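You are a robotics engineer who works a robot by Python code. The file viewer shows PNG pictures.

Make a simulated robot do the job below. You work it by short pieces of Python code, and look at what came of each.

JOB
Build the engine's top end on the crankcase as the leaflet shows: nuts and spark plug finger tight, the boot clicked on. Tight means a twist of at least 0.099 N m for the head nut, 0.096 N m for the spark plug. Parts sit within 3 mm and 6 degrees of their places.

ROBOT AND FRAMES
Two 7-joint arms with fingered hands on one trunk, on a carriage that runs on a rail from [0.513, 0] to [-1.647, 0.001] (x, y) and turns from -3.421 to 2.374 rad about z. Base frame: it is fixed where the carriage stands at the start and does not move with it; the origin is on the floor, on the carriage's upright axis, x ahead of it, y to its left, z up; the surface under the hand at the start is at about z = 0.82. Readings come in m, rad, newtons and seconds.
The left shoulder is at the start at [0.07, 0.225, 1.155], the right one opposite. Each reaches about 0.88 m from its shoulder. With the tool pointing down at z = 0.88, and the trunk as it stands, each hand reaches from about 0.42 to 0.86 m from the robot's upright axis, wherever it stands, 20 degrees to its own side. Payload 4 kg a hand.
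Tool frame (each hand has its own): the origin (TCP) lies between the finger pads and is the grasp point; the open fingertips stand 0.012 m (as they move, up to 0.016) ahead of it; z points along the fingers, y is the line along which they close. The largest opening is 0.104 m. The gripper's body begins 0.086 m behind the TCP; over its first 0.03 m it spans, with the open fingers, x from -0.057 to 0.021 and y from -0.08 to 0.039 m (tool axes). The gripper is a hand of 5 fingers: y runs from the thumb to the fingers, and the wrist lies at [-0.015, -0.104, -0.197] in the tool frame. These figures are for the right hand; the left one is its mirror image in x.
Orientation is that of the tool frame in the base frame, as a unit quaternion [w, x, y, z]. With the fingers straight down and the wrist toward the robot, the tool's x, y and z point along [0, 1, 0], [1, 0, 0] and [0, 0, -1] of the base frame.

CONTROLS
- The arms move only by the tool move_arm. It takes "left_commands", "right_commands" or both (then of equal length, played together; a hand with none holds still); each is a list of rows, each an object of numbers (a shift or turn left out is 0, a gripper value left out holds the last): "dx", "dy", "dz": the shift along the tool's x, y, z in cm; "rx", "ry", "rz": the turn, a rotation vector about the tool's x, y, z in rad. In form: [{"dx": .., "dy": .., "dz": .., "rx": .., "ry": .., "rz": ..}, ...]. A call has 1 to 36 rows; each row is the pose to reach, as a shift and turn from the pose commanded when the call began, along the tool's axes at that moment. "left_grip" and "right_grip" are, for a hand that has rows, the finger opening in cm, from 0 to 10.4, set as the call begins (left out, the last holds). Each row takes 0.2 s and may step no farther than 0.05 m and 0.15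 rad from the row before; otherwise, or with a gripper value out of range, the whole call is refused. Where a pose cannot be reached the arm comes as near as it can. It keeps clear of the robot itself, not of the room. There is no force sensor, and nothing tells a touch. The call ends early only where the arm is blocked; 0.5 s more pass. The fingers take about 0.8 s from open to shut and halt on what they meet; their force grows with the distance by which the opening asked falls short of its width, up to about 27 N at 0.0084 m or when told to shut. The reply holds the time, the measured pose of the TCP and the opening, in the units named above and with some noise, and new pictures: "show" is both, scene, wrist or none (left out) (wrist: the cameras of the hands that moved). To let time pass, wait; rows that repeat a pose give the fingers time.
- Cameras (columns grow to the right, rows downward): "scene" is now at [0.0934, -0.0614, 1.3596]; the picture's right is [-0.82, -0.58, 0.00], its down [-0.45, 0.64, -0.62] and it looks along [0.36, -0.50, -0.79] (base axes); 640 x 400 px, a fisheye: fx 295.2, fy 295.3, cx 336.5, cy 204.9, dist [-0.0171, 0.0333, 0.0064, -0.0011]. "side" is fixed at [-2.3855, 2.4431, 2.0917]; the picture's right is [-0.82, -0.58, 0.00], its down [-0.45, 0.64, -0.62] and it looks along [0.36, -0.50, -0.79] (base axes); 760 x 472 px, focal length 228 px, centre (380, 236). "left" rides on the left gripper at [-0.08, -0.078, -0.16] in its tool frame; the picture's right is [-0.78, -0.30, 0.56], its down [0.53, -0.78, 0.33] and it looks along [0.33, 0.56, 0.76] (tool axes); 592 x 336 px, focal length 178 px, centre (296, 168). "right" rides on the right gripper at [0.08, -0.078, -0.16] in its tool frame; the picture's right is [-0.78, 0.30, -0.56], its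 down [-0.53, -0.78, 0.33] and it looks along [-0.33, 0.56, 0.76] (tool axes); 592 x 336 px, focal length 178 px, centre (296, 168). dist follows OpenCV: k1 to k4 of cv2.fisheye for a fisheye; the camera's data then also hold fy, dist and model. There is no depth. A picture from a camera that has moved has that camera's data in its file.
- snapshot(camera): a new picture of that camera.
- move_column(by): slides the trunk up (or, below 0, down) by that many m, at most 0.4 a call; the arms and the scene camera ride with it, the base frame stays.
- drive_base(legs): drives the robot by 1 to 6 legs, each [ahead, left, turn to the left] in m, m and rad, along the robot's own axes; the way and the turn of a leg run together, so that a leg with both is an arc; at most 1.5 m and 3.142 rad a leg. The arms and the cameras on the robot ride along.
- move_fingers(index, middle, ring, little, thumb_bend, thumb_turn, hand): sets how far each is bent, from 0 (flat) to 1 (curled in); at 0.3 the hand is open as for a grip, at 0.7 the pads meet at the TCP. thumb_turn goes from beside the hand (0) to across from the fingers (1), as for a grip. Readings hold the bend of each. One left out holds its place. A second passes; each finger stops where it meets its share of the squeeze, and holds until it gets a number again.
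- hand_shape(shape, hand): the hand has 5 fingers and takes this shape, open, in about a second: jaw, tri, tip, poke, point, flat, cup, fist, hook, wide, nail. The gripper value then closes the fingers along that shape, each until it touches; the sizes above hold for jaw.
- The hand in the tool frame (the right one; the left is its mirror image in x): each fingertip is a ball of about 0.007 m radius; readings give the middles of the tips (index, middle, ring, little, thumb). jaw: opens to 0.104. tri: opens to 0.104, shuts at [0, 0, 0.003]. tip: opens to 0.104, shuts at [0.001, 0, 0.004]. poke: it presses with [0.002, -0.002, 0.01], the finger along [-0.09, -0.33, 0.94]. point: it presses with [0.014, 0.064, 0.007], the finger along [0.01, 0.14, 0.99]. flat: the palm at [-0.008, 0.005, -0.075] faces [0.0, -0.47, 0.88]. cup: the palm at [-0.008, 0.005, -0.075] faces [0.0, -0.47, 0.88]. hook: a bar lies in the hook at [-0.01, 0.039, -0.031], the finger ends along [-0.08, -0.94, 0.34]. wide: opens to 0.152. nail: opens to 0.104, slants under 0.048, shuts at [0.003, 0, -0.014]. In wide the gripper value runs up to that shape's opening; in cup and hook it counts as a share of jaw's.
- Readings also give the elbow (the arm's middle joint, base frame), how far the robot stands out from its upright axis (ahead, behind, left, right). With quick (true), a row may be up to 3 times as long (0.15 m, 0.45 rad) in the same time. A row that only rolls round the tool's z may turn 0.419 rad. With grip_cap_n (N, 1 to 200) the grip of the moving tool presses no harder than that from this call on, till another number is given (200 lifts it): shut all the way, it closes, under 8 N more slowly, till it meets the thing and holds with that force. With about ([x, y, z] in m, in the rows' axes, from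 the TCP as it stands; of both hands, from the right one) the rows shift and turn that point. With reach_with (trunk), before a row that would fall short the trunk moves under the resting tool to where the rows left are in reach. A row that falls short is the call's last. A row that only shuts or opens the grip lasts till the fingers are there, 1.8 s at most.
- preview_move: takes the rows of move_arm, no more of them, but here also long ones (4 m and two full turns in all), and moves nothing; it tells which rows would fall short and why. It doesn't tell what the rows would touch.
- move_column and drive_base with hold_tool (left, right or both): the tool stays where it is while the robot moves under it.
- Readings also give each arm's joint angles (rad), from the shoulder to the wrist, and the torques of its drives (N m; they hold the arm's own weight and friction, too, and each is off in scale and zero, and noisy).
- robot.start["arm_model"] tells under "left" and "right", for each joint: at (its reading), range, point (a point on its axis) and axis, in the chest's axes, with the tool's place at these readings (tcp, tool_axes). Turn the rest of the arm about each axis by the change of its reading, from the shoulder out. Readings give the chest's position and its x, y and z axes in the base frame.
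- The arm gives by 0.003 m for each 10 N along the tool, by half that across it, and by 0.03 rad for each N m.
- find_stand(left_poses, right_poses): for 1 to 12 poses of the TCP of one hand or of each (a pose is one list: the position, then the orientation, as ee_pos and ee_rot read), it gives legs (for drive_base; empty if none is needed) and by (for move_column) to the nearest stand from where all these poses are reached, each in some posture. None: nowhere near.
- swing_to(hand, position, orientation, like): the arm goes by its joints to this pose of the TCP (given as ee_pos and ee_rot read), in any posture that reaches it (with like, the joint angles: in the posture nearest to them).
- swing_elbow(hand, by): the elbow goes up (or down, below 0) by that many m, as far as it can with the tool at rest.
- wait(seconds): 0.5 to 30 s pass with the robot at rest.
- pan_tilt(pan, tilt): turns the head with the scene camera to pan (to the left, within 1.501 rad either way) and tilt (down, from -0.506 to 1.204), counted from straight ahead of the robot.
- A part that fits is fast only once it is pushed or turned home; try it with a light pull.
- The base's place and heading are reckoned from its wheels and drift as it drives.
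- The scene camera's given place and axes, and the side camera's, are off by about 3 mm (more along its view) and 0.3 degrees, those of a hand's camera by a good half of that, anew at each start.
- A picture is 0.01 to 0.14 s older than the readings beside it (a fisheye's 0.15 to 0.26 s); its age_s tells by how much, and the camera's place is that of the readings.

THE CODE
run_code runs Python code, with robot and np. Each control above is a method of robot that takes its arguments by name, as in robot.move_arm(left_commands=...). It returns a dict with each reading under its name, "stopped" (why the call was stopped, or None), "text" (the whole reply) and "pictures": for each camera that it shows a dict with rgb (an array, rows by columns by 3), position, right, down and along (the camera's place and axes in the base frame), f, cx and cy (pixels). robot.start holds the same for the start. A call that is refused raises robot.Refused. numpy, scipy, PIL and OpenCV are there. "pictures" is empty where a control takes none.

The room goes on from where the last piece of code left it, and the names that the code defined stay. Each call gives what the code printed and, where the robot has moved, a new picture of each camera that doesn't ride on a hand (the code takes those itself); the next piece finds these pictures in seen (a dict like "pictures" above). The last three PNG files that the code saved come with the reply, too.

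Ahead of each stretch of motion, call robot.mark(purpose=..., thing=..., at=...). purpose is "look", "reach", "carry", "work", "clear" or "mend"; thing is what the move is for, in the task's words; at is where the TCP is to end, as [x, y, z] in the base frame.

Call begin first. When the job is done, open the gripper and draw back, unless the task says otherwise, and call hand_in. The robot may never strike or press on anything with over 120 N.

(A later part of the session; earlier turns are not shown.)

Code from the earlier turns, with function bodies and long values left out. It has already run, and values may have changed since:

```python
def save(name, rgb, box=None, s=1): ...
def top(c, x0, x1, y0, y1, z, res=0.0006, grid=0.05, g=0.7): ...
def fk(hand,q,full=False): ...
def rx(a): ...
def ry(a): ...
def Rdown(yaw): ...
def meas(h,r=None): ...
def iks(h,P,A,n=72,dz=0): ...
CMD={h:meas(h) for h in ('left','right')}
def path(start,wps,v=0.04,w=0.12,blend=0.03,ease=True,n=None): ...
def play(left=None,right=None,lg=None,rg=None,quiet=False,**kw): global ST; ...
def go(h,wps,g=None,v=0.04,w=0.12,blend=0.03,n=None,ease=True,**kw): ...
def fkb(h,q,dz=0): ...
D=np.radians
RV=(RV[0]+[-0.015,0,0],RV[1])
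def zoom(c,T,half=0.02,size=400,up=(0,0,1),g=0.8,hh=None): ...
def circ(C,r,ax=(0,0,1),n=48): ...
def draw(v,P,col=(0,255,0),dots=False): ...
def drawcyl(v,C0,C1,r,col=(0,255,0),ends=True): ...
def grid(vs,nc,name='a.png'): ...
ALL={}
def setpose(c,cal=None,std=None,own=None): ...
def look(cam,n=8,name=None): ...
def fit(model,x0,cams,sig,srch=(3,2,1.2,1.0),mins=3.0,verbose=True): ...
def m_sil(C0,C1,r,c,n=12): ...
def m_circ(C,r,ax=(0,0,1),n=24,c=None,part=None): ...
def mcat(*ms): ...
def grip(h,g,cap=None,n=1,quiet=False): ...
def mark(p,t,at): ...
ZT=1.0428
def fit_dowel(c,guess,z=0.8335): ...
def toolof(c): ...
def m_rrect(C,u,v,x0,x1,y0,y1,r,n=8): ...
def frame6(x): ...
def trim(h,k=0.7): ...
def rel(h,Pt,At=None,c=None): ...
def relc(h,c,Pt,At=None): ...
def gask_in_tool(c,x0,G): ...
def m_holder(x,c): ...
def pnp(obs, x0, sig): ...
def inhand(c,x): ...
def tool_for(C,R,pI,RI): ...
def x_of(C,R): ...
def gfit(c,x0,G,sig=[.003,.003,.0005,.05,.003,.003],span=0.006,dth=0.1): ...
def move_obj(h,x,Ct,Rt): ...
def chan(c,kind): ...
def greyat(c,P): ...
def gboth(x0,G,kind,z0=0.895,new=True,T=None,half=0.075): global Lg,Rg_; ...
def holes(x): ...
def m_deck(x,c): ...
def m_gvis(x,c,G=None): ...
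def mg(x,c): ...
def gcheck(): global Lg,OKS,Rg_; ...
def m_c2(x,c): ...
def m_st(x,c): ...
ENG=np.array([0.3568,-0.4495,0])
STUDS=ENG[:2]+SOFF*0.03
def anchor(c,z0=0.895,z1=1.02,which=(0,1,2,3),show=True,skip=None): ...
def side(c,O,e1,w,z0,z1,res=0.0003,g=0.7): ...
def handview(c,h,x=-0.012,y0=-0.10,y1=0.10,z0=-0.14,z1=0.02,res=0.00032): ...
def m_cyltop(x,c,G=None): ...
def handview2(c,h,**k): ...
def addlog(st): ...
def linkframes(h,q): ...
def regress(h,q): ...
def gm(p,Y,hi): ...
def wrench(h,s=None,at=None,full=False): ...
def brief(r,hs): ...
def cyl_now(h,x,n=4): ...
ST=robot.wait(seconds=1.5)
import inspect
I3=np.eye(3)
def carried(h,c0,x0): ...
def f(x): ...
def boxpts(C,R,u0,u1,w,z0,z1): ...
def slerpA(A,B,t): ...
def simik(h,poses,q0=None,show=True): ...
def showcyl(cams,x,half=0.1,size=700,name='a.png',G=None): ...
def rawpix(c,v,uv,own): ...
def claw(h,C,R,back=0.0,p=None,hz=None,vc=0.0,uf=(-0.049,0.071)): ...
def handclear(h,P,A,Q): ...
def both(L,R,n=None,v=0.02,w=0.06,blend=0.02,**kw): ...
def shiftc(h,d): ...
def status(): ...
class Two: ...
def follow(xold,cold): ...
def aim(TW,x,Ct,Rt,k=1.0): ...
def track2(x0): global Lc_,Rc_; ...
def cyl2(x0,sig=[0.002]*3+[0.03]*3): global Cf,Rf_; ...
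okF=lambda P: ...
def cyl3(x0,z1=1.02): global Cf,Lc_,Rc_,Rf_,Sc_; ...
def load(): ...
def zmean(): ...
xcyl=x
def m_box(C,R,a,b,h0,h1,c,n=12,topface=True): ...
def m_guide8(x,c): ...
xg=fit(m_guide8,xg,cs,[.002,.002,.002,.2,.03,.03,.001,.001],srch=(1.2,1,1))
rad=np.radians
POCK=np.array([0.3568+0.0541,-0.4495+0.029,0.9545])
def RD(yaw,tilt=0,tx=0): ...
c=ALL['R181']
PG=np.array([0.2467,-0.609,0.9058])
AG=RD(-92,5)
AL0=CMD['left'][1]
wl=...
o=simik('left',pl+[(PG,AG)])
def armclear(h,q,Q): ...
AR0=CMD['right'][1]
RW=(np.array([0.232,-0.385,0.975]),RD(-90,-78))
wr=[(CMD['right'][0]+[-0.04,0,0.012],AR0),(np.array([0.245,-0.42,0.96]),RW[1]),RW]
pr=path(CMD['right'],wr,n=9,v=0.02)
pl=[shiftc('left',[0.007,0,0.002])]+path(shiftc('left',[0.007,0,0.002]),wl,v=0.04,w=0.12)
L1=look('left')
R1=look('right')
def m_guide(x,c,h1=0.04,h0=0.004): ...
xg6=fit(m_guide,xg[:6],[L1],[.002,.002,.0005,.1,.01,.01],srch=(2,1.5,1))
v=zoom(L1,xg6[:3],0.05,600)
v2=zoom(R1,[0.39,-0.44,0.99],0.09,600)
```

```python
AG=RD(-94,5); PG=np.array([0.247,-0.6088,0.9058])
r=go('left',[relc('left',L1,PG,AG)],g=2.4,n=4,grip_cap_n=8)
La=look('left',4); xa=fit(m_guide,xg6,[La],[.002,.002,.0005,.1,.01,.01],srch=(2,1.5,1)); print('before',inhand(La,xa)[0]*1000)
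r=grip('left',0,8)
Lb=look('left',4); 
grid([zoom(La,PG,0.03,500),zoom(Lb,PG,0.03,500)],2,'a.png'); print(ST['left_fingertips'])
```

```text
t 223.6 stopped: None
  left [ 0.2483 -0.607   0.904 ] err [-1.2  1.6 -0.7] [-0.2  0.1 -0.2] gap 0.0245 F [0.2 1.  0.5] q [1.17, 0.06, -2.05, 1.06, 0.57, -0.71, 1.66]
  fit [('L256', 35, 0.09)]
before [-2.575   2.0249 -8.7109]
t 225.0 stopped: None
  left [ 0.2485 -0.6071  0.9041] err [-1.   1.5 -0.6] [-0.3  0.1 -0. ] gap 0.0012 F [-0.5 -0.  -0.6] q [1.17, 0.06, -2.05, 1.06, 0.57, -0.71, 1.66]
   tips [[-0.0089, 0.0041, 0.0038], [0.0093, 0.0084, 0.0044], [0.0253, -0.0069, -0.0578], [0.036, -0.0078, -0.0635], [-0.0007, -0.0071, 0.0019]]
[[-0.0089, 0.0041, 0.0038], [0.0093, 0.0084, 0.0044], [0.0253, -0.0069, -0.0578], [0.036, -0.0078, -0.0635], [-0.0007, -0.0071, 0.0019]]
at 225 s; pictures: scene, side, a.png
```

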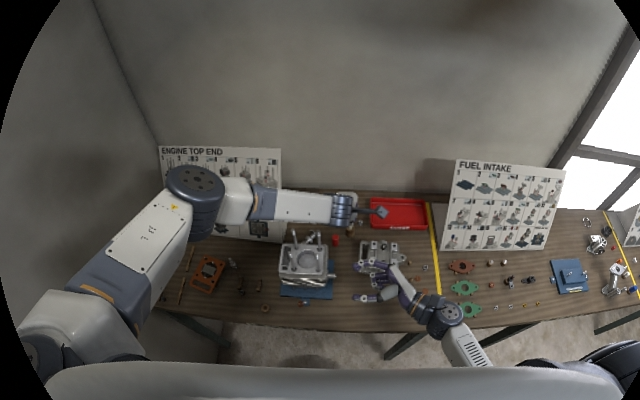

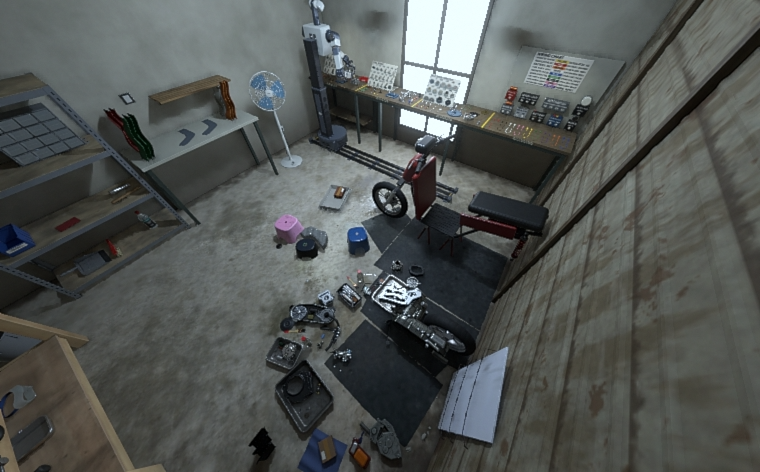

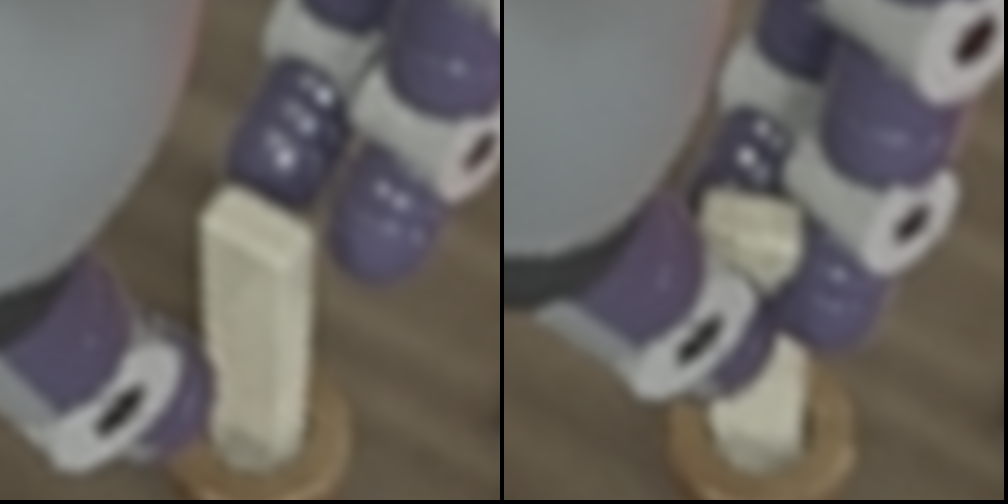

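```python
Lb=look('left'); Rb=look('right'); Sb=look('scene')
def m_guideH(x,c,h0=0.022,h1=0.05,top=True):
    C,R=frame6(x); return m_box(C,R,0.006,0.0036,h0,h1,c,topface=top)
x0_=xa.copy(); x0_[3]=rad(22)
xb=fit(m_guideH,x0_,[Lb],[.002,.002,.0005,.2,.03,.03],srch=(1.5,1,1)); print(xb[:3],np.degrees(xb[3:]),inhand(Lb,xb)[0]*1000)
vs=[]
for c in (Lb,Rb):
    v=zoom(c,PG-[0,0,0.015],0.03,600); draw(v,m_guideH(xb,c)[0],dots=True); vs.append(v)
grid(vs,2,'a.png')
```

```text
fit [('L258', 34, 0.13)]
[ 0.2473 -0.6088  0.9116] [23.071  -1.465   0.2543] [-1.6553  1.7176 -8.649 ]
at 225 s; pictures: a.png
```

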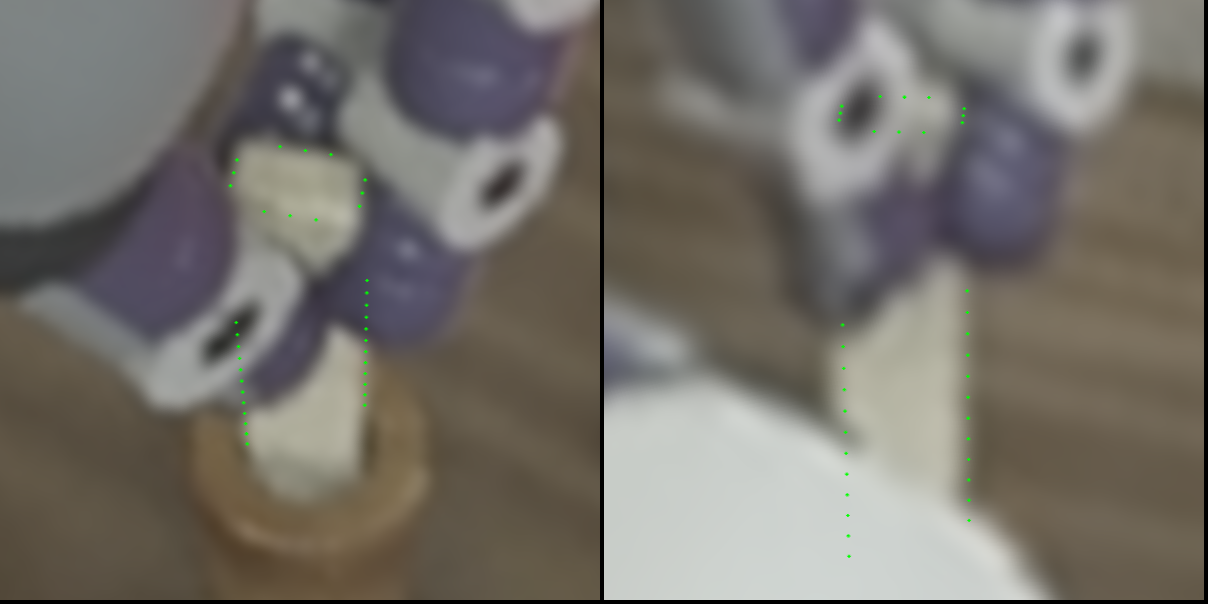

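```python
LG=0.089
Pt,At=move_obj('left',xb,POCK+[0,0,LG+0.009],I3); print(Pt,At[:,2])
P0,Ac=CMD['left']
wl=[(P0+[0,0,0.05],Ac),(np.array([0.275,-0.595,1.03]),slerpA(Ac,At,0.2)),(np.array([0.40,-0.535,1.075]),slerpA(Ac,At,0.7)),(np.array([0.422,-0.46,1.075]),At),(Pt+[0.002,-0.002,0.012],At),(Pt,At)]
pl=path(CMD['left'],wl,v=0.03,blend=0.02); o=simik('left',pl)
mark('carry','chain guide',Pt-[0,0,0.07])
r=play(left=pl)
L2=look('left'); R2=look('right')
for c in (L2,R2): anchor(c,0.965,1.02,(1,2,3) if c is L2 else (0,1,2,3),skip=okF)
xc=carried('left',Lb,xb)
def m_guideB(x,c):
    C,R=frame6(x); P,T_=m_box(C,R,0.006,0.0036,0.03,LG-0.003,c,n=16,topface=(c['cam']=='left')); return P,T_
xc=fit(m_guideB,xc,[L2,R2],[.002,.002,.001,.1,.04,.04],srch=(2.5,1.5,1,1)); C,R=frame6(xc); print(xc[:3],np.degrees(xc[3:]),'foot-pocket',((C-LG*R[:,2]-POCK)*1000).round(1))
vs=[]
for c in (L2,R2):
    v=zoom(c,POCK+[0,0,0.045],0.04,600,hh=0.06); draw(v,m_guideB(xc,c)[0],dots=True); draw(v,m_rrect(C-LG*R[:,2],R[:,0],R[:,1],-0.006,0.006,-0.0036,0.0036,0.0005,4)[0],(255,0,0),True); draw(v,m_cyltop(np.r_[ENG[:2],0.9545,0,0,0],c)[0],(0,255,255),True); vs.append(v)
grid(vs,2,'a.png')
```

```text
[ 0.4132 -0.4211  1.0456] [-0.0638  0.0552 -0.9964]
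[[ 1.2057  0.0814 -2.0438  1.1139  0.5971 -0.7376  1.6505  0.5178 -0.375   1.2962]
 [ 1.2653  0.1166 -2.0323  1.21    0.6282 -0.7845  1.6428  0.5299 -0.3812  1.3155]
 [ 1.3259  0.1658 -2.0257  1.3131  0.6571 -0.8131  1.625   0.5467 -0.3853  1.3357]
 [ 1.387   0.2211 -2.0222  1.4139  0.6887 -0.8284  1.5971  0.5654 -0.387   1.3563]
 [ 1.442   0.2808 -2.0228  1.5068  0.7163 -0.8322  1.566   0.5853 -0.3856  1.3749]
 [ 1.4802  0.3609 -2.036   1.6007  0.7171 -0.8135  1.5365  0.6115 -0.3791  1.3879]
 [ 1.5141  0.4468 -2.0559  1.6873  0.7135 -0.7835  1.4996  0.6387 -0.369   1.3991]
 [ 1.5506  0.5318 -2.0802  1.7641  0.7171 -0.7472  1.452   0.6647 -0.3564  1.4103]
 [ 1.5913  0.6157 -2.1102  1.8316  0.7297 -0.7048  1.3926  0.6891 -0.3415  1.4218]
 [ 1.6292  0.6944 -2.143   1.898   0.7378 -0.6673  1.3347  0.7108 -0.3252  1.4313]
 [ 1.6442  0.7614 -2.1669  1.981   0.7069 -0.6574  1.3093  0.7282 -0.31    1.4339]
 [ 1.6503  0.8251 -2.1897  2.0658  0.6644 -0.6557  1.29    0.7437 -0.2946  1.4339]
 [ 1.6274  0.8726 -2.1982  2.1401  0.5945 -0.6765  1.3032  0.7546 -0.2826  1.4275]
 [ 1.5593  0.8894 -2.1863  2.1909  0.489  -0.7241  1.3609  0.7582 -0.2779  1.412 ]
 [ 1.5159  0.8836 -2.1799  2.1891  0.4372 -0.7358  1.3883  0.7569 -0.2787  1.4022]] [ 1.5159  0.8836 -2.1799  2.1891  0.4372 -0.7358  1.3883  0.7569 -0.2787  1.4022]
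t 228.4 stopped: None
  left [ 0.4107 -0.4212  1.046 ] err [-2.5 -0.1  0.4] [0.  0.2 0.1] gap 0.0 F [0.9 0.7 1.1] q [1.51, 0.88, -2.17, 2.19, 0.44, -0.74, 1.39]
  anchor L261 7 112 [ 0.   0.9 -0.2 -0.2  1.8  1.2]
  anchor R262 0 158 [-0.1  0.5 -0.   0.1  0.1  1.2]
  fit [('L261', 40, 0.28), ('R262', 32, 0.1)]
[ 0.4101 -0.4243  1.054 ] [-13.7641  -0.3406  -1.3179] foot-pocket [ 1.2 -4.4 10.6]
at 228 s; pictures: scene, side, a.png
```

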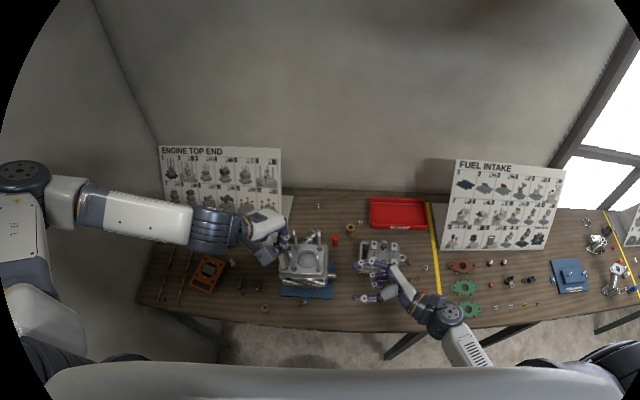

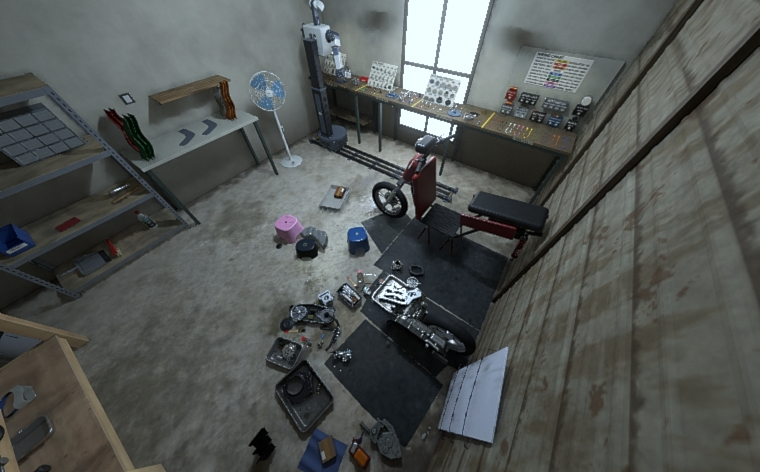

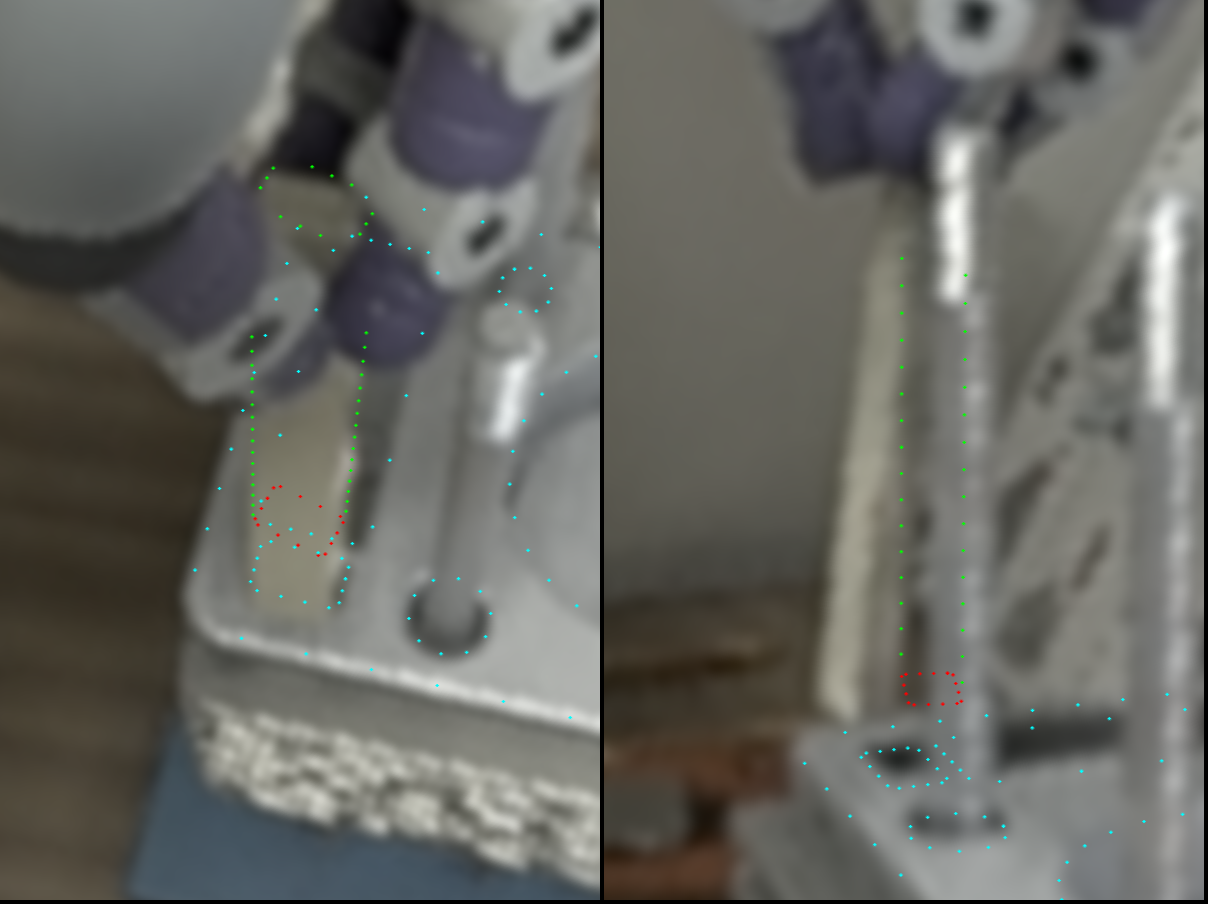

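```python
def m_guideB(x,c):
    C,R=frame6(x); P,T_=m_box(C,R,0.006,0.0036,0.032,LG-0.003,c,n=16,topface=(c['cam']=='left'))
    # foot edges that face the camera
    u,v,w=R.T; F=C-LG*w; E=[];TT=[]
    for nrm,al,dn,da in ((v,u,0.0036,0.006),(-v,u,0.0036,0.006),(u,v,0.006,0.0036),(-u,v,0.006,0.0036)):
        if (c['position']-F)@nrm>0:
            for t in (-0.5,0,0.5): E.append(F+nrm*dn+al*da*t); TT.append(al)
    return np.r_[P,np.array(E)],np.r_[T_,np.array(TT)]
x0_=np.array([0.4095,-0.4215,1.0535,rad(-3),rad(5.5),rad(-1)])
def showguide(x,cams):
    C,R=frame6(x); print(x[:3],np.degrees(x[3:]).round(1),'foot-pocket',((C-LG*R[:,2]-POCK)*1000).round(1)); vs=[]
    for c in cams:
        v=zoom(c,POCK+[0,0,0.045],0.035,520,hh=0.06); draw(v,m_guideB(x,c)[0],dots=True); draw(v,m_cyltop(np.r_[ENG[:2],0.9545,0,0,0],c)[0],(0,255,255),True); vs.append(v)
    grid(vs,2,'a.png')
xc=fit(m_guideB,x0_,[L2,R2],[.002,.002,.001,.1,.04,.04],srch=(1.5,1,1)); showguide(xc,(L2,R2)); print(ST['left_fingertips'])
```

```text
fit [('L261', 47, 0.25), ('R262', 38, 0.2)]
[ 0.4101 -0.4242  1.0528] [-2.1  7.   0.2] foot-pocket [-1.2  7.1 10. ]
[[-0.0079, 0.0026, 0.0032], [0.009, 0.007, 0.0039], [0.0247, -0.0053, -0.065], [0.0375, -0.0065, -0.0693], [0.0006, -0.0069, 0.0027]]
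at 228 s; pictures: a.png
```

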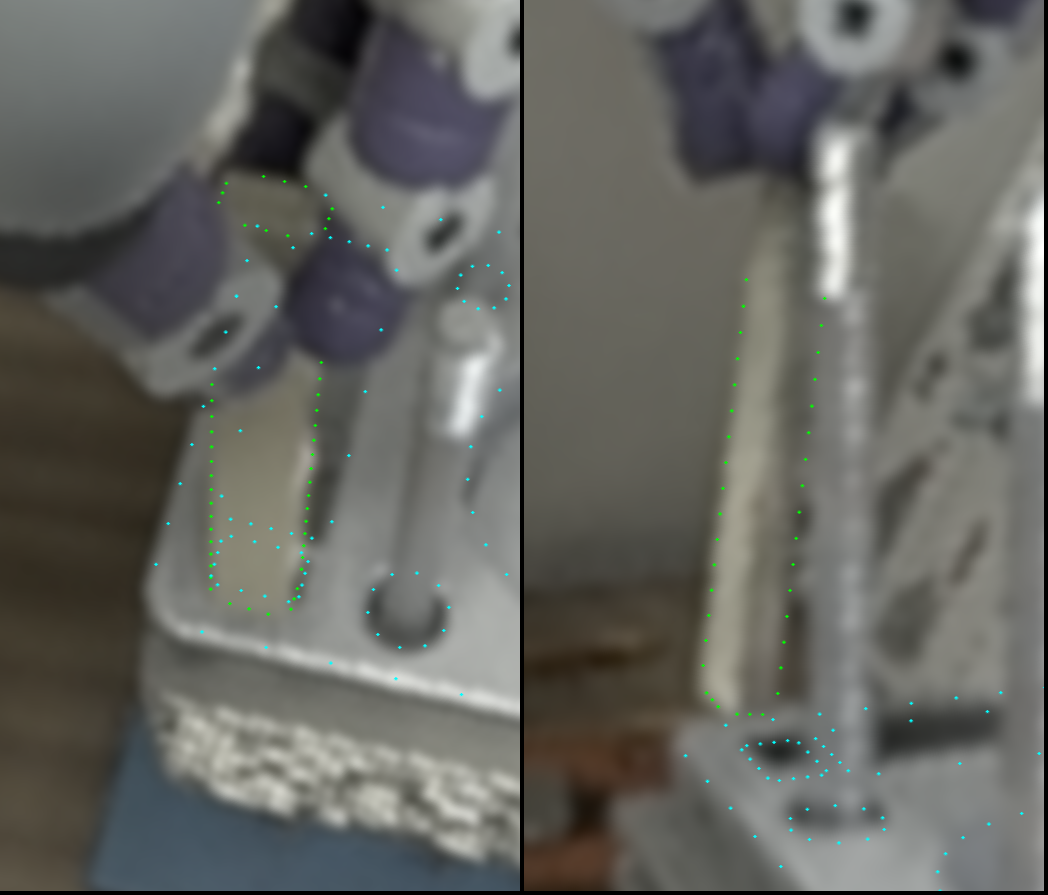

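```python
r=go('left',[move_obj('left',xc,POCK+[0,0,LG+0.0045],I3)],n=3)
L3=look('left',6); R3=look('right',6)
for c in (L3,R3): anchor(c,0.965,1.02,(1,2,3) if c is L3 else (0,1,2,3),skip=okF)
xd=fit(m_guideB,carried('left',L2,xc),[L3,R3],[.002,.002,.001,.1,.04,.04],srch=(1.5,1,1)); showguide(xd,(L3,R3)); print(ST['left_fingertips'])
for c in (L3,R3): print(fit(m_cyltop,np.r_[ENG[:2],0.9545,0,0,0],[c],[.001,.001,.0003,.005,.002,.002],srch=(1.2,1))[:3])
```

```text
t 229.4 stopped: None
  left [ 0.4152 -0.418   1.0405] err [1.3 0.1 0. ] [ 0.1  0.3 -0.1] gap 0.0 F [1.  1.1 2. ] q [1.38, 0.92, -2.12, 2.24, 0.18, -0.86, 1.49]
  anchor L263 6 115 [ 0.5  0.9 -0.2  0.9 -0.5  0.1]
  anchor R264 0 155 [ 0.6  0.1  0.   0.3 -0.3  1.2]
  fit [('L263', 49, 0.12), ('R264', 33, 0.12)]
[ 0.413  -0.4206  1.048 ] [-7.6  0.2  0.3] foot-pocket [1.6 0.3 4.5]
[[-0.0079, 0.0026, 0.0032], [0.009, 0.007, 0.0039], [0.0247, -0.0053, -0.065], [0.0375, -0.0065, -0.0693], [0.0006, -0.0069, 0.0027]]
  fit [('L263', 113, 0.19)]
[ 0.3572 -0.4487  0.9545]
  fit [('R264', 133, 0.25)]
[ 0.3586 -0.4501  0.9552]
at 229 s; pictures: scene, side, a.png
```

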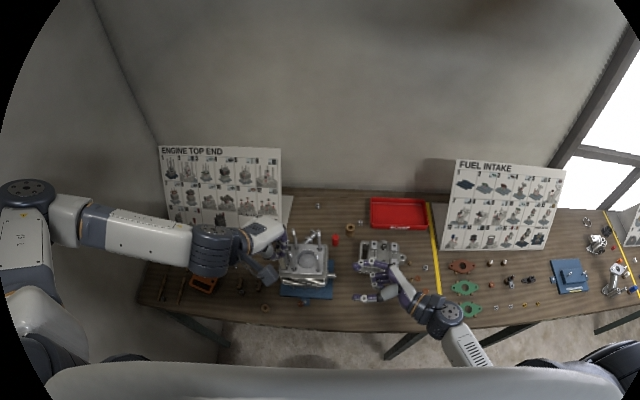

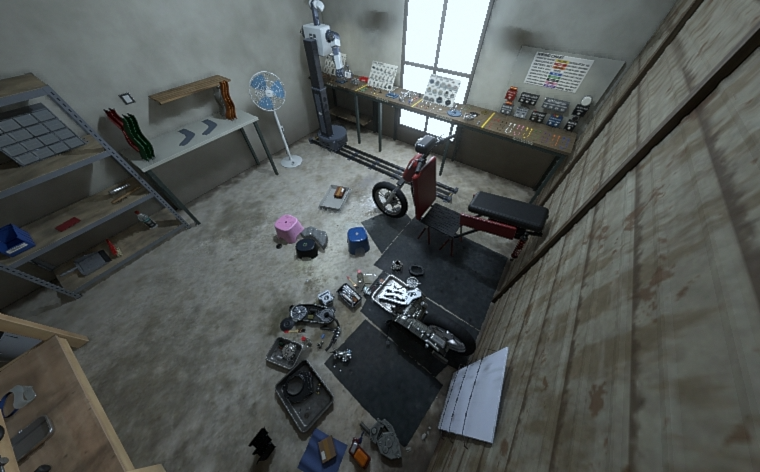

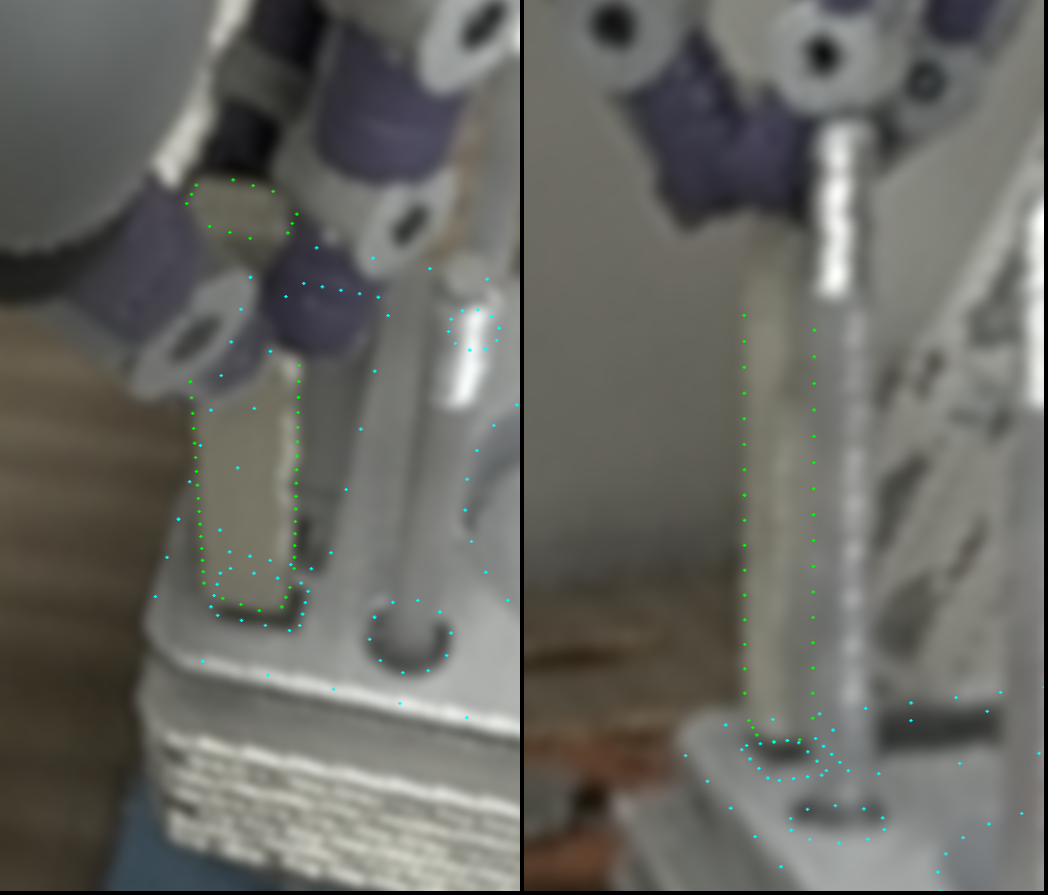

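```python
L3b=look('left',16); L3b['own']=L3['own']; setpose(L3b)
C,R=frame6(xd); F_=C-LG*R[:,2]
a=np.array(top(L3b,0.395,0.428,-0.436,-0.408,F_[2],res=0.00005,grid=0,g=0.7)); b=np.array(top(L3b,0.395,0.428,-0.436,-0.408,C[2],res=0.00005,grid=0,g=0.6))
save('a.png',np.concatenate([a,b],1))
```

```text
at 229 s; pictures: a.png
```

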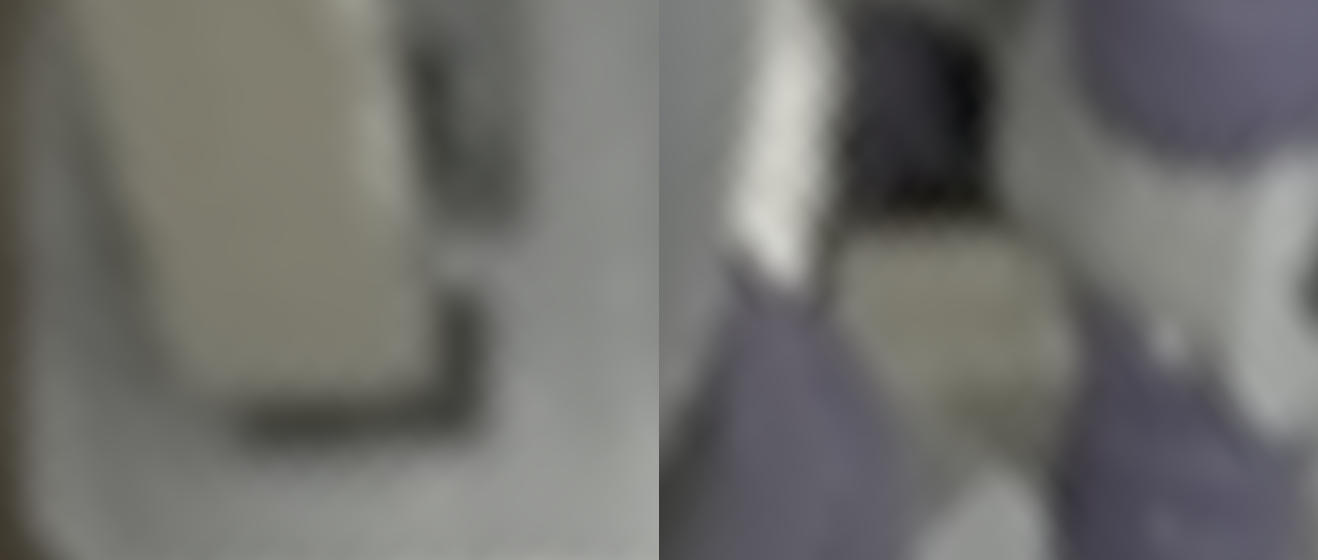

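```python
mark('carry','chain guide',CMD['left'][0]-[0,0,0.075])
P0,Ac=CMD['left']
r=play(left=path(CMD['left'],[(P0+[-0.0013,0,-0.002],Ac)],n=1)+path((P0+[-0.0013,0,-0.002],Ac),[(P0+[-0.0013,0,-0.018],Ac)],n=3))
L4=look('left',4); R4=look('right',4)
xe=fit(m_guideB,carried('left',L3,xd),[L4],[.001,.001,.002,.03,.02,.02],srch=(1.5,1,1)); print(inhand(L4,xe)[0]*1000,inhand(L3,xd)[0]*1000); showguide(xe,(L4,R4))
```

```text
t 230.7 stopped: None
  left [ 0.4149 -0.4176  1.023 ] err [2.3 0.5 0.5] [ 0.1  0.3 -0.1] gap 0.0 F [-1.6 -1.3 -2. ] q [1.36, 0.9, -2.13, 2.21, 0.13, -0.85, 1.53]
  fit [('L266', 46, 0.2)]
[ 2.1988  1.8486 -7.9499] [ 0.4753  1.8021 -7.6114]
[ 0.4154 -0.4195  1.0306] [-6.4  0.3  0.8] foot-pocket [  3.2   1.4 -12.9]
at 231 s; pictures: scene, side, a.png
```

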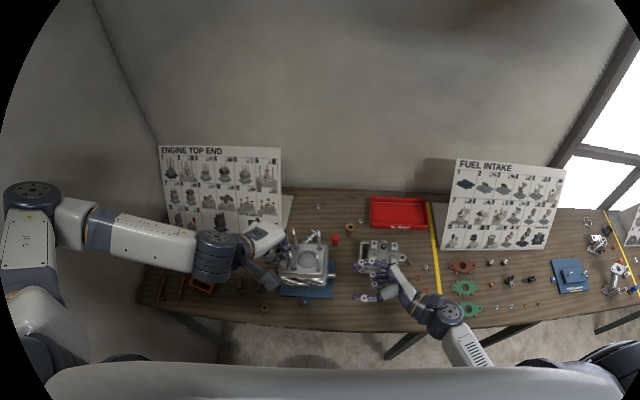

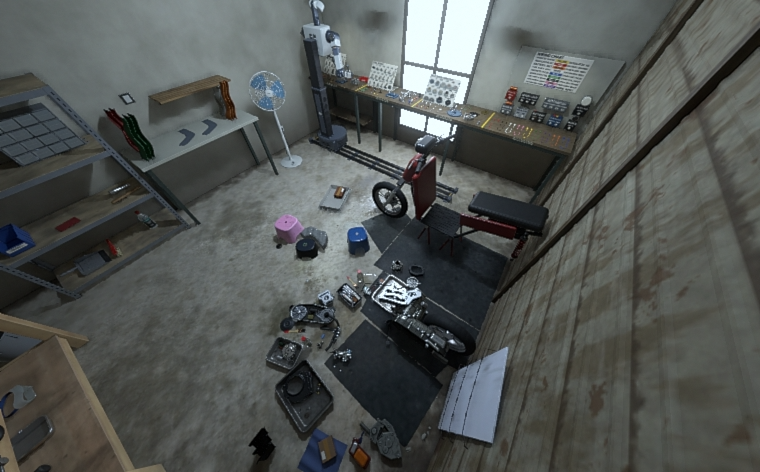

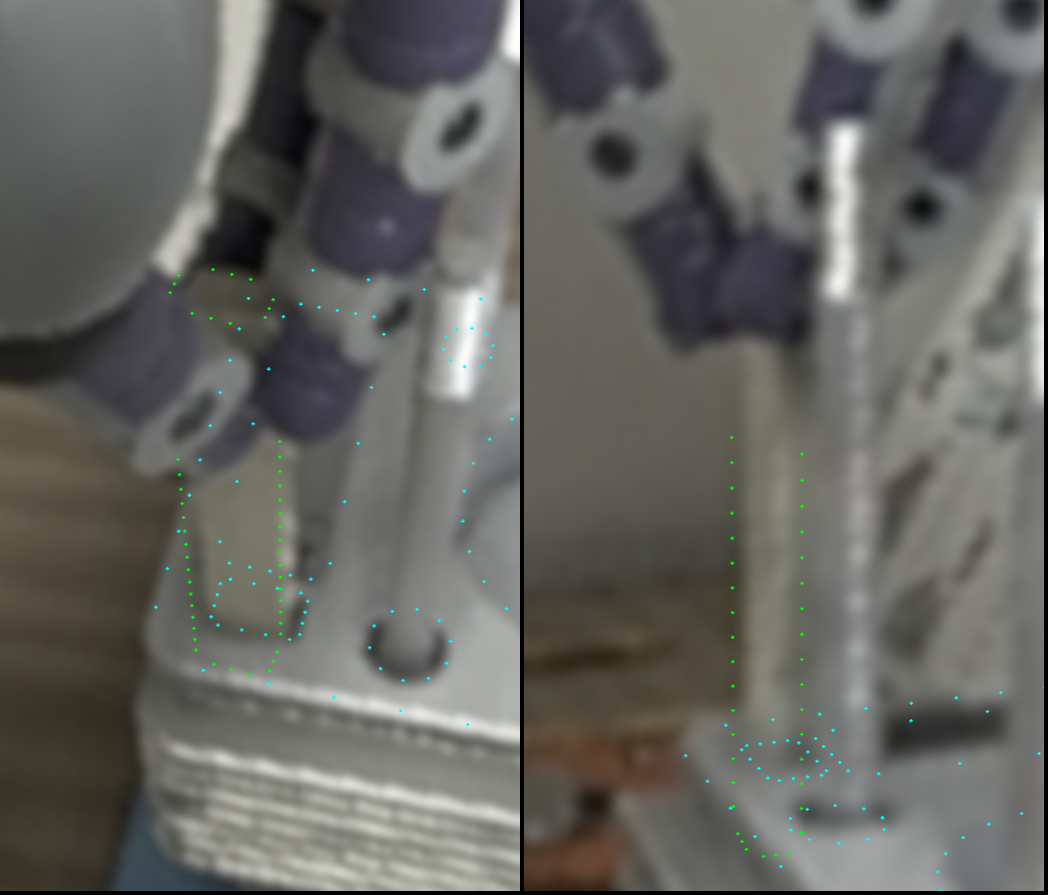

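```python
P0,Ac=CMD['left']
r=go('left',[(np.r_[P0[:2],0.985],Ac)],n=5)
F=wrench('left')
if F[2]>-5 and not r['stopped']:
    r=go('left',[(np.r_[P0[:2],0.9655],Ac)],n=4)
L5=look('left',4); R5=look('right',4)
grid([zoom(L5,POCK+[0,0,0.02],0.05,600),zoom(R5,POCK+[0,0,0.045],0.06,600)],2,'a.png'); print(ST['left_fingertips'])
```

```text
t 232.1 stopped: None
  left [ 0.4112 -0.4189  0.9859] err [-1.4 -0.8  0.9] [ 0.1  0.3 -0.1] gap 0.0 F [-1.8 -1.2 -1.6] q [1.25, 0.86, -2.11, 2.12, 0.04, -0.82, 1.57]
t 233.6 stopped: None
  left [ 0.4134 -0.417   0.9682] err [0.8 1.1 2.7] [ 0.1  0.1 -0. ] gap 0.0 F [-2.4 -0.8 -3.3] q [1.2, 0.84, -2.12, 2.07, -0.02, -0.8, 1.6]
[[-0.0078, 0.0029, 0.0031], [0.0089, 0.0068, 0.0037], [0.0247, -0.0053, -0.065], [0.0375, -0.0065, -0.0693], [0.0006, -0.0022, 0.0017]]
at 234 s; pictures: scene, side, a.png
```

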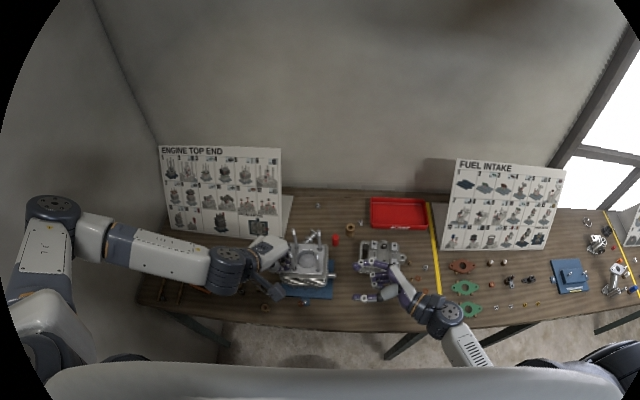

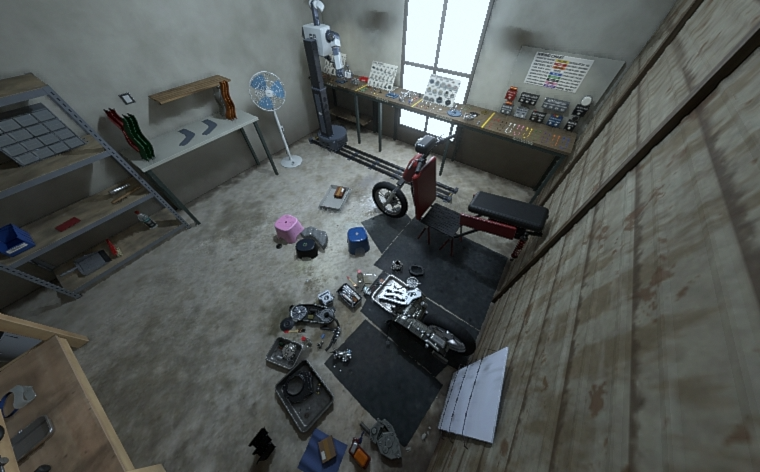

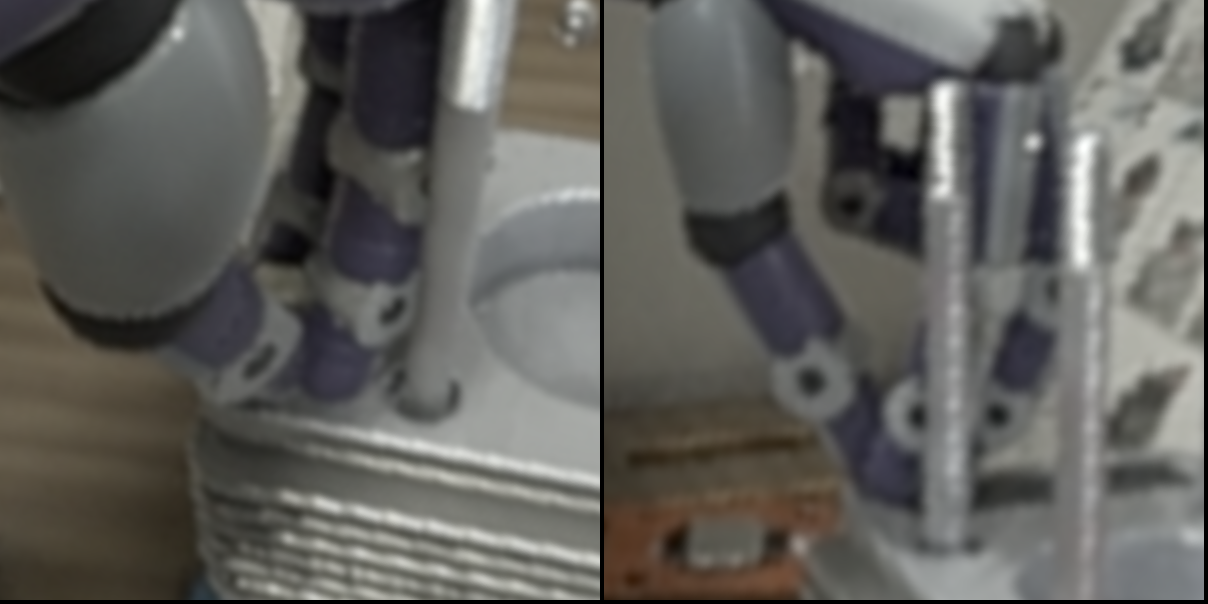

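```python
P0,Ac=CMD['left']
D3=np.array([0.5548,-0.3852,0.8335]); AD=RD(-132)
wl=[(P0+[0.004,0.001,0.03],Ac),(P0+[0.04,0.008,0.05],slerpA(Ac,AD,0.3)),(np.array([0.53,-0.385,0.95]),AD),(D3+[0,0,0.035]-AD[:,1]*0.002,AD)]
pl=path(CMD['left'],wl,v=0.035,blend=0.02); o=simik('left',pl)
mark('reach','dowel',D3)
r=play(left=pl,lg=2.6)
L6=look('left'); R6=look('right'); S6=look('scene')
d3=fit_dowel(L6,D3[:2]); print(d3)
grid([zoom(L6,D3,0.04,500),zoom(R6,POCK+[0,0,0.01],0.035,500),zoom(S6,POCK+[-0.02,-0.02,0.01],0.06,500),zoom(L6,POCK+[0,0,0.01],0.04,500)],2,'a.png')
```

```text
[[ 1.2434  0.8566 -2.1242  2.1061  0.0177 -0.8146  1.58    0.7521 -0.2709  1.3389]
 [ 1.3364  0.9337 -2.1651  2.1653  0.0835 -0.7566  1.4999  0.7692 -0.2577  1.3637]
 [ 1.4082  1.0136 -2.2324  2.1679  0.1182 -0.6355  1.3995  0.7853 -0.2387  1.3812]
 [ 1.4129  1.0578 -2.2844  2.1164  0.0932 -0.5136  1.3363  0.7934 -0.2254  1.3834]
 [ 1.4072  1.0873 -2.3291  2.0512  0.0615 -0.3954  1.2845  0.7985 -0.2159  1.3832]
 [ 1.3646  1.1005 -2.3362  1.9739  0.0097 -0.2983  1.2646  0.8006 -0.21    1.3769]
 [ 1.2291  1.0943 -2.2457  1.8788 -0.0815 -0.2454  1.3016  0.7988 -0.2053  1.3559]
 [ 1.0721  1.0786 -2.123   1.7735 -0.1767 -0.1958  1.3446  0.7952 -0.1989  1.3314]
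 [ 0.9919  1.0677 -2.0552  1.7176 -0.2223 -0.1684  1.3626  0.7928 -0.1948  1.3186]] [ 0.9919  1.0677 -2.0552  1.7176 -0.2223 -0.1684  1.3626  0.7928 -0.1948  1.3186]
t 235.9 stopped: None
  left [ 0.5547 -0.3829  0.869 ] err [-1.4  0.8  0.5] [ 0.1  0.1 -0.2] gap 0.026 F [0.7 0.5 1.1] q [0.95, 1.08, -1.99, 1.72, -0.09, -0.16, 1.2]
  fit [('L270', 48, 0.17)]
[ 0.5544 -0.3863  0.8335  0.006   0.0038  0.0126]
at 236 s; pictures: scene, side, a.png
```

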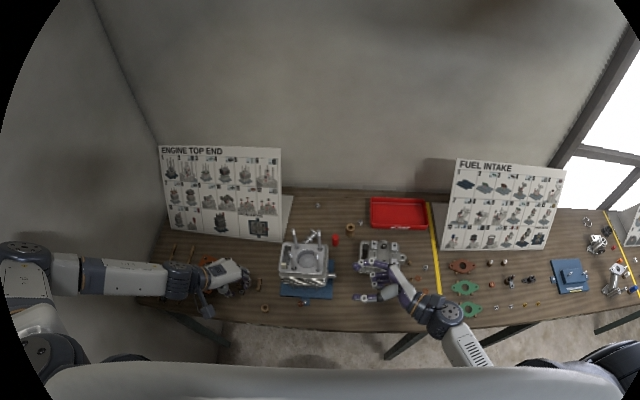

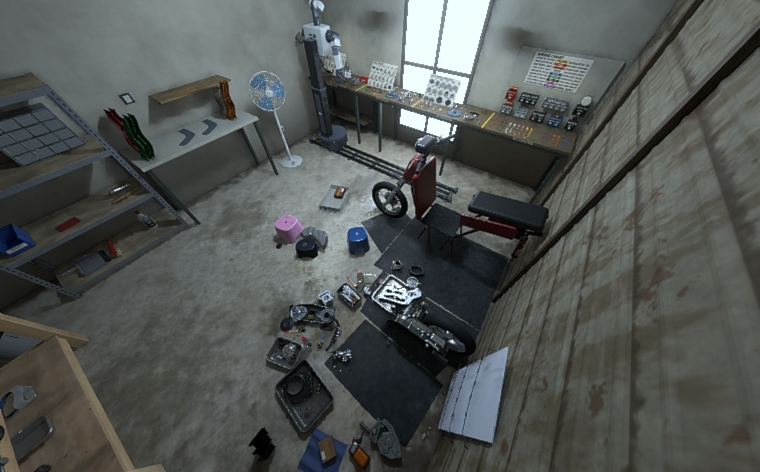

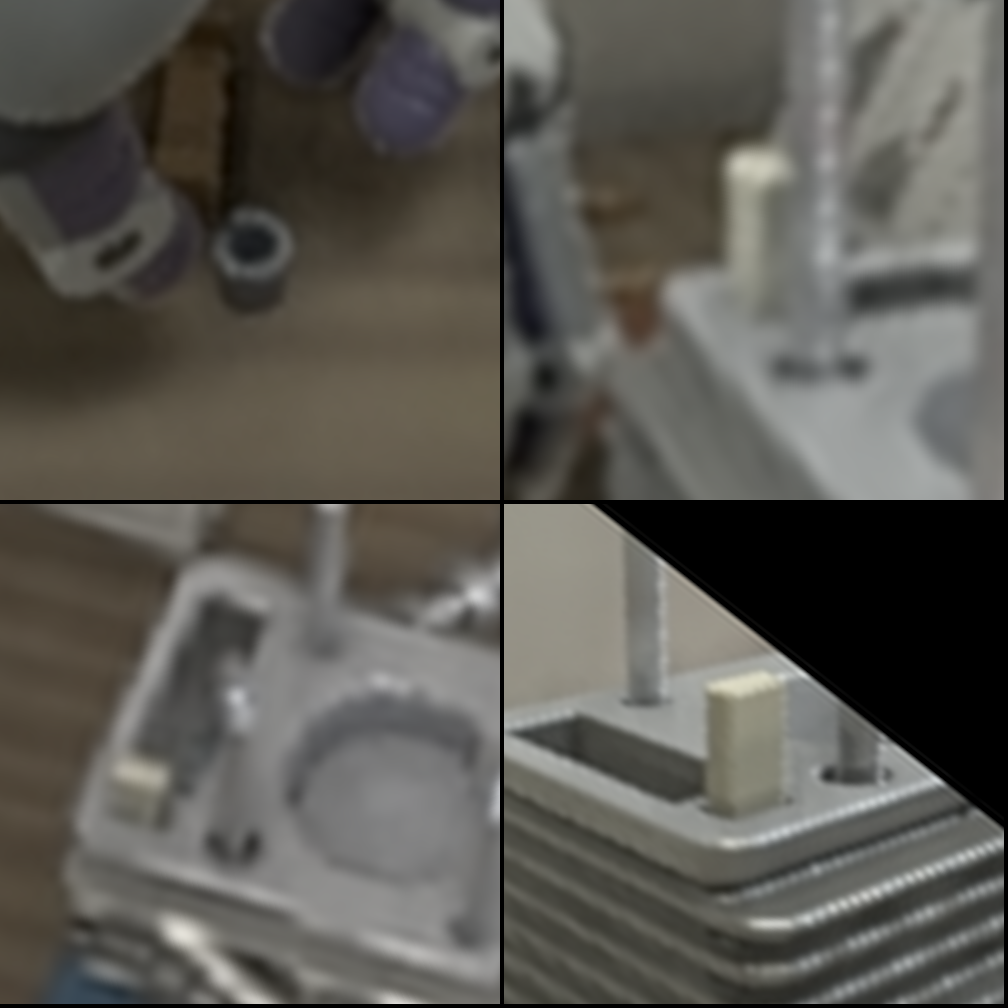

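```python
xgi=fit(lambda x,c:m_guide(x,c,0.016,0.003),np.r_[POCK[:2],0.9745,0,0,0],[L6,R6],[.002,.002,.003,.02,.01,.01],srch=(2,1.5,1)); xt=fit(m_cyltop,np.r_[ENG[:2],0.9545,0,0,0],[L6,R6],[.002,.002,.002,.005,.002,.002],srch=(2,1.2,1)); print(xgi[:3],xt[:3])
Pd=np.r_[d3[:2],0.8335]-AD[:,1]*0.0015
r=go('left',[relc('left',L6,Pd,AD)],n=4)
La=look('left',4); da=fit_dowel(La,d3); P,A=toolof(La); print('dowel in tool',A.T@(da[:3]-P)*1000)
```

```text
fit [('L270', 36, 0.26), ('R271', 36, 0.35)]
  fit [('L270', 82, 0.26), ('R271', 133, 0.19)]
[ 0.4103 -0.4224  0.9757] [ 0.3571 -0.4506  0.9555]
t 237.2 stopped: None
  left [ 0.5562 -0.3858  0.8325] err [-0.9  0.1 -0.1] [ 0.1  0.2 -0.3] gap 0.026 F [-0.  -0.4 -0.6] q [0.79, 1.02, -1.86, 1.58, -0.14, -0.11, 1.21]
  fit [('L273', 32, 0.25)]
dowel in tool [-0.0127  1.8646 -1.1348]
at 237 s; pictures: scene, side
```

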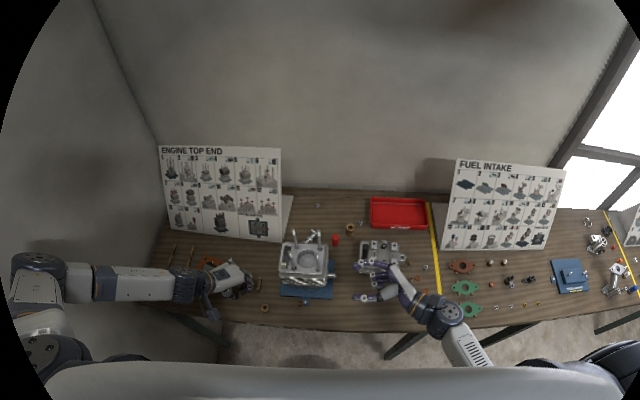

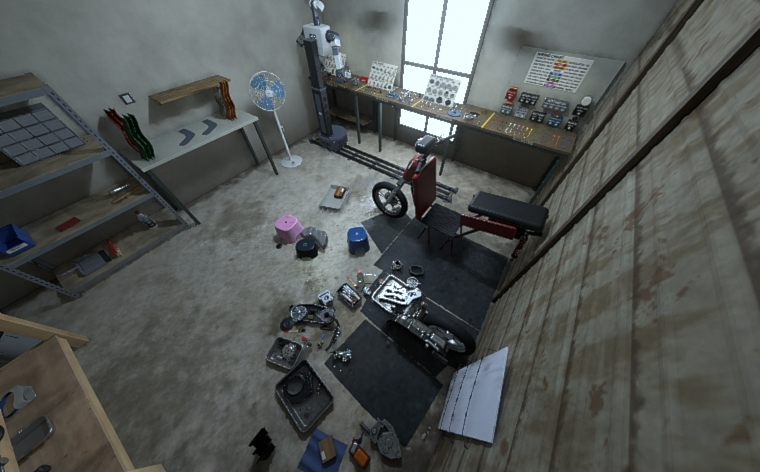

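```python
r=grip('left',0,6)
P0,Ac=CMD['left']; AA=RD(-115)
def hoverstud(k,A,off=(-0.001,0.002),dz=0.021): return np.r_[STUDS[k],ZT+dz]-A@[off[0],off[1],0]
Pt=hoverstud(0,AA)
mark('carry','dowel',Pt-[0,0,0.04])
r=go('left',[(P0+[0,0,0.04],Ac),(np.array([0.50,-0.395,1.0]),slerpA(Ac,AA,0.5)),(np.array([0.44,-0.41,1.078]),AA),(Pt+[0.008,0,0.008],AA),(Pt,AA)],v=0.035,blend=0.02)
def m_ring(x,c,ro=0.006,ri=0.004,hh=0.0125):
    C,R=frame6(x); w=R[:,2]
    ms=[m_sil(C-0.001*w,C-(hh-0.001)*w,ro,c,5),m_circ(C-hh*w,ro,w,n=10,c=c,part=(-70,70))]
    if c['cam']=='left': ms+=[m_circ(C,ri,w,n=20),m_circ(C,ro,w,n=12,c=c,part=(95,265))]
    return mcat(*ms)
def ringview(k,x,cams,half=0.022,hh=0.0125,ro=0.006,model=None):
    vs=[]
    for c in cams:
        v=zoom(c,np.r_[STUDS[k],ZT+0.008],half,560,g=0.6); 
        if x is not None: draw(v,(model or m_ring)(x,c)[0],dots=True)
        draw(v,circ(np.r_[STUDS[k],ZT],0.0035),(255,255,0),True); drawcyl(v,np.r_[STUDS[k],ZT-0.02],np.r_[STUDS[k],ZT],0.004,(255,255,0),False); vs.append(v)
    grid(vs,len(vs),'a.png')
L7=look('left'); R7=look('right')
for c in (L7,R7): anchor(c,0.98,1.02,(0,1,2,3),skip=okF)
P,A=toolof(L7); xr=fit(m_ring,np.r_[P+A@[-0.001,0.002,-0.001],0,0,0],[L7],[.002,.002,.0007,.001,.03,.03],srch=(2,1.2,1),mins=2); print(xr[:3]-np.r_[STUDS[0],ZT],np.degrees(xr[3:]),A.T@(xr[:3]-P))
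ringview(0,xr,(L7,R7))
```

```text
t 238.5 stopped: None
  left [ 0.5564 -0.3854  0.8326] err [-0.7  0.5 -0. ] [ 0.1  0.2 -0.3] gap 0.0 F [-0.3 -0.8 -1.9] q [0.79, 1.02, -1.86, 1.59, -0.14, -0.11, 1.21]
   tips [[-0.0086, 0.0068, 0.0049], [0.0072, 0.0088, 0.0043], [0.0252, -0.0068, -0.0579], [0.0358, -0.0087, -0.0635], [0.001, -0.0089, 0.0028]]
t 241.3 stopped: None
  left [ 0.3886 -0.4167  1.0653] err [0.  1.4 1.5] [-0.  -0.1 -0.1] gap 0.0021 F [-0.2  0.5  0.2] q [1.39, 0.83, -1.99, 2.26, 0.43, -1.01, 1.36]
  anchor L274 6 126 [-0.6  0.2  0.2 -0.5 -0.6 -0.3]
  anchor R275 0 154 [-1.   0.4  0.  -0.1  0.4  0.7]
  fit [('L274', 50, 0.29)]
[0.0005 0.0015 0.0229] [-0.      1.2611 -0.2723] [-0.0006  0.0023 -0.0012]
at 241 s; pictures: scene, side, a.png
```

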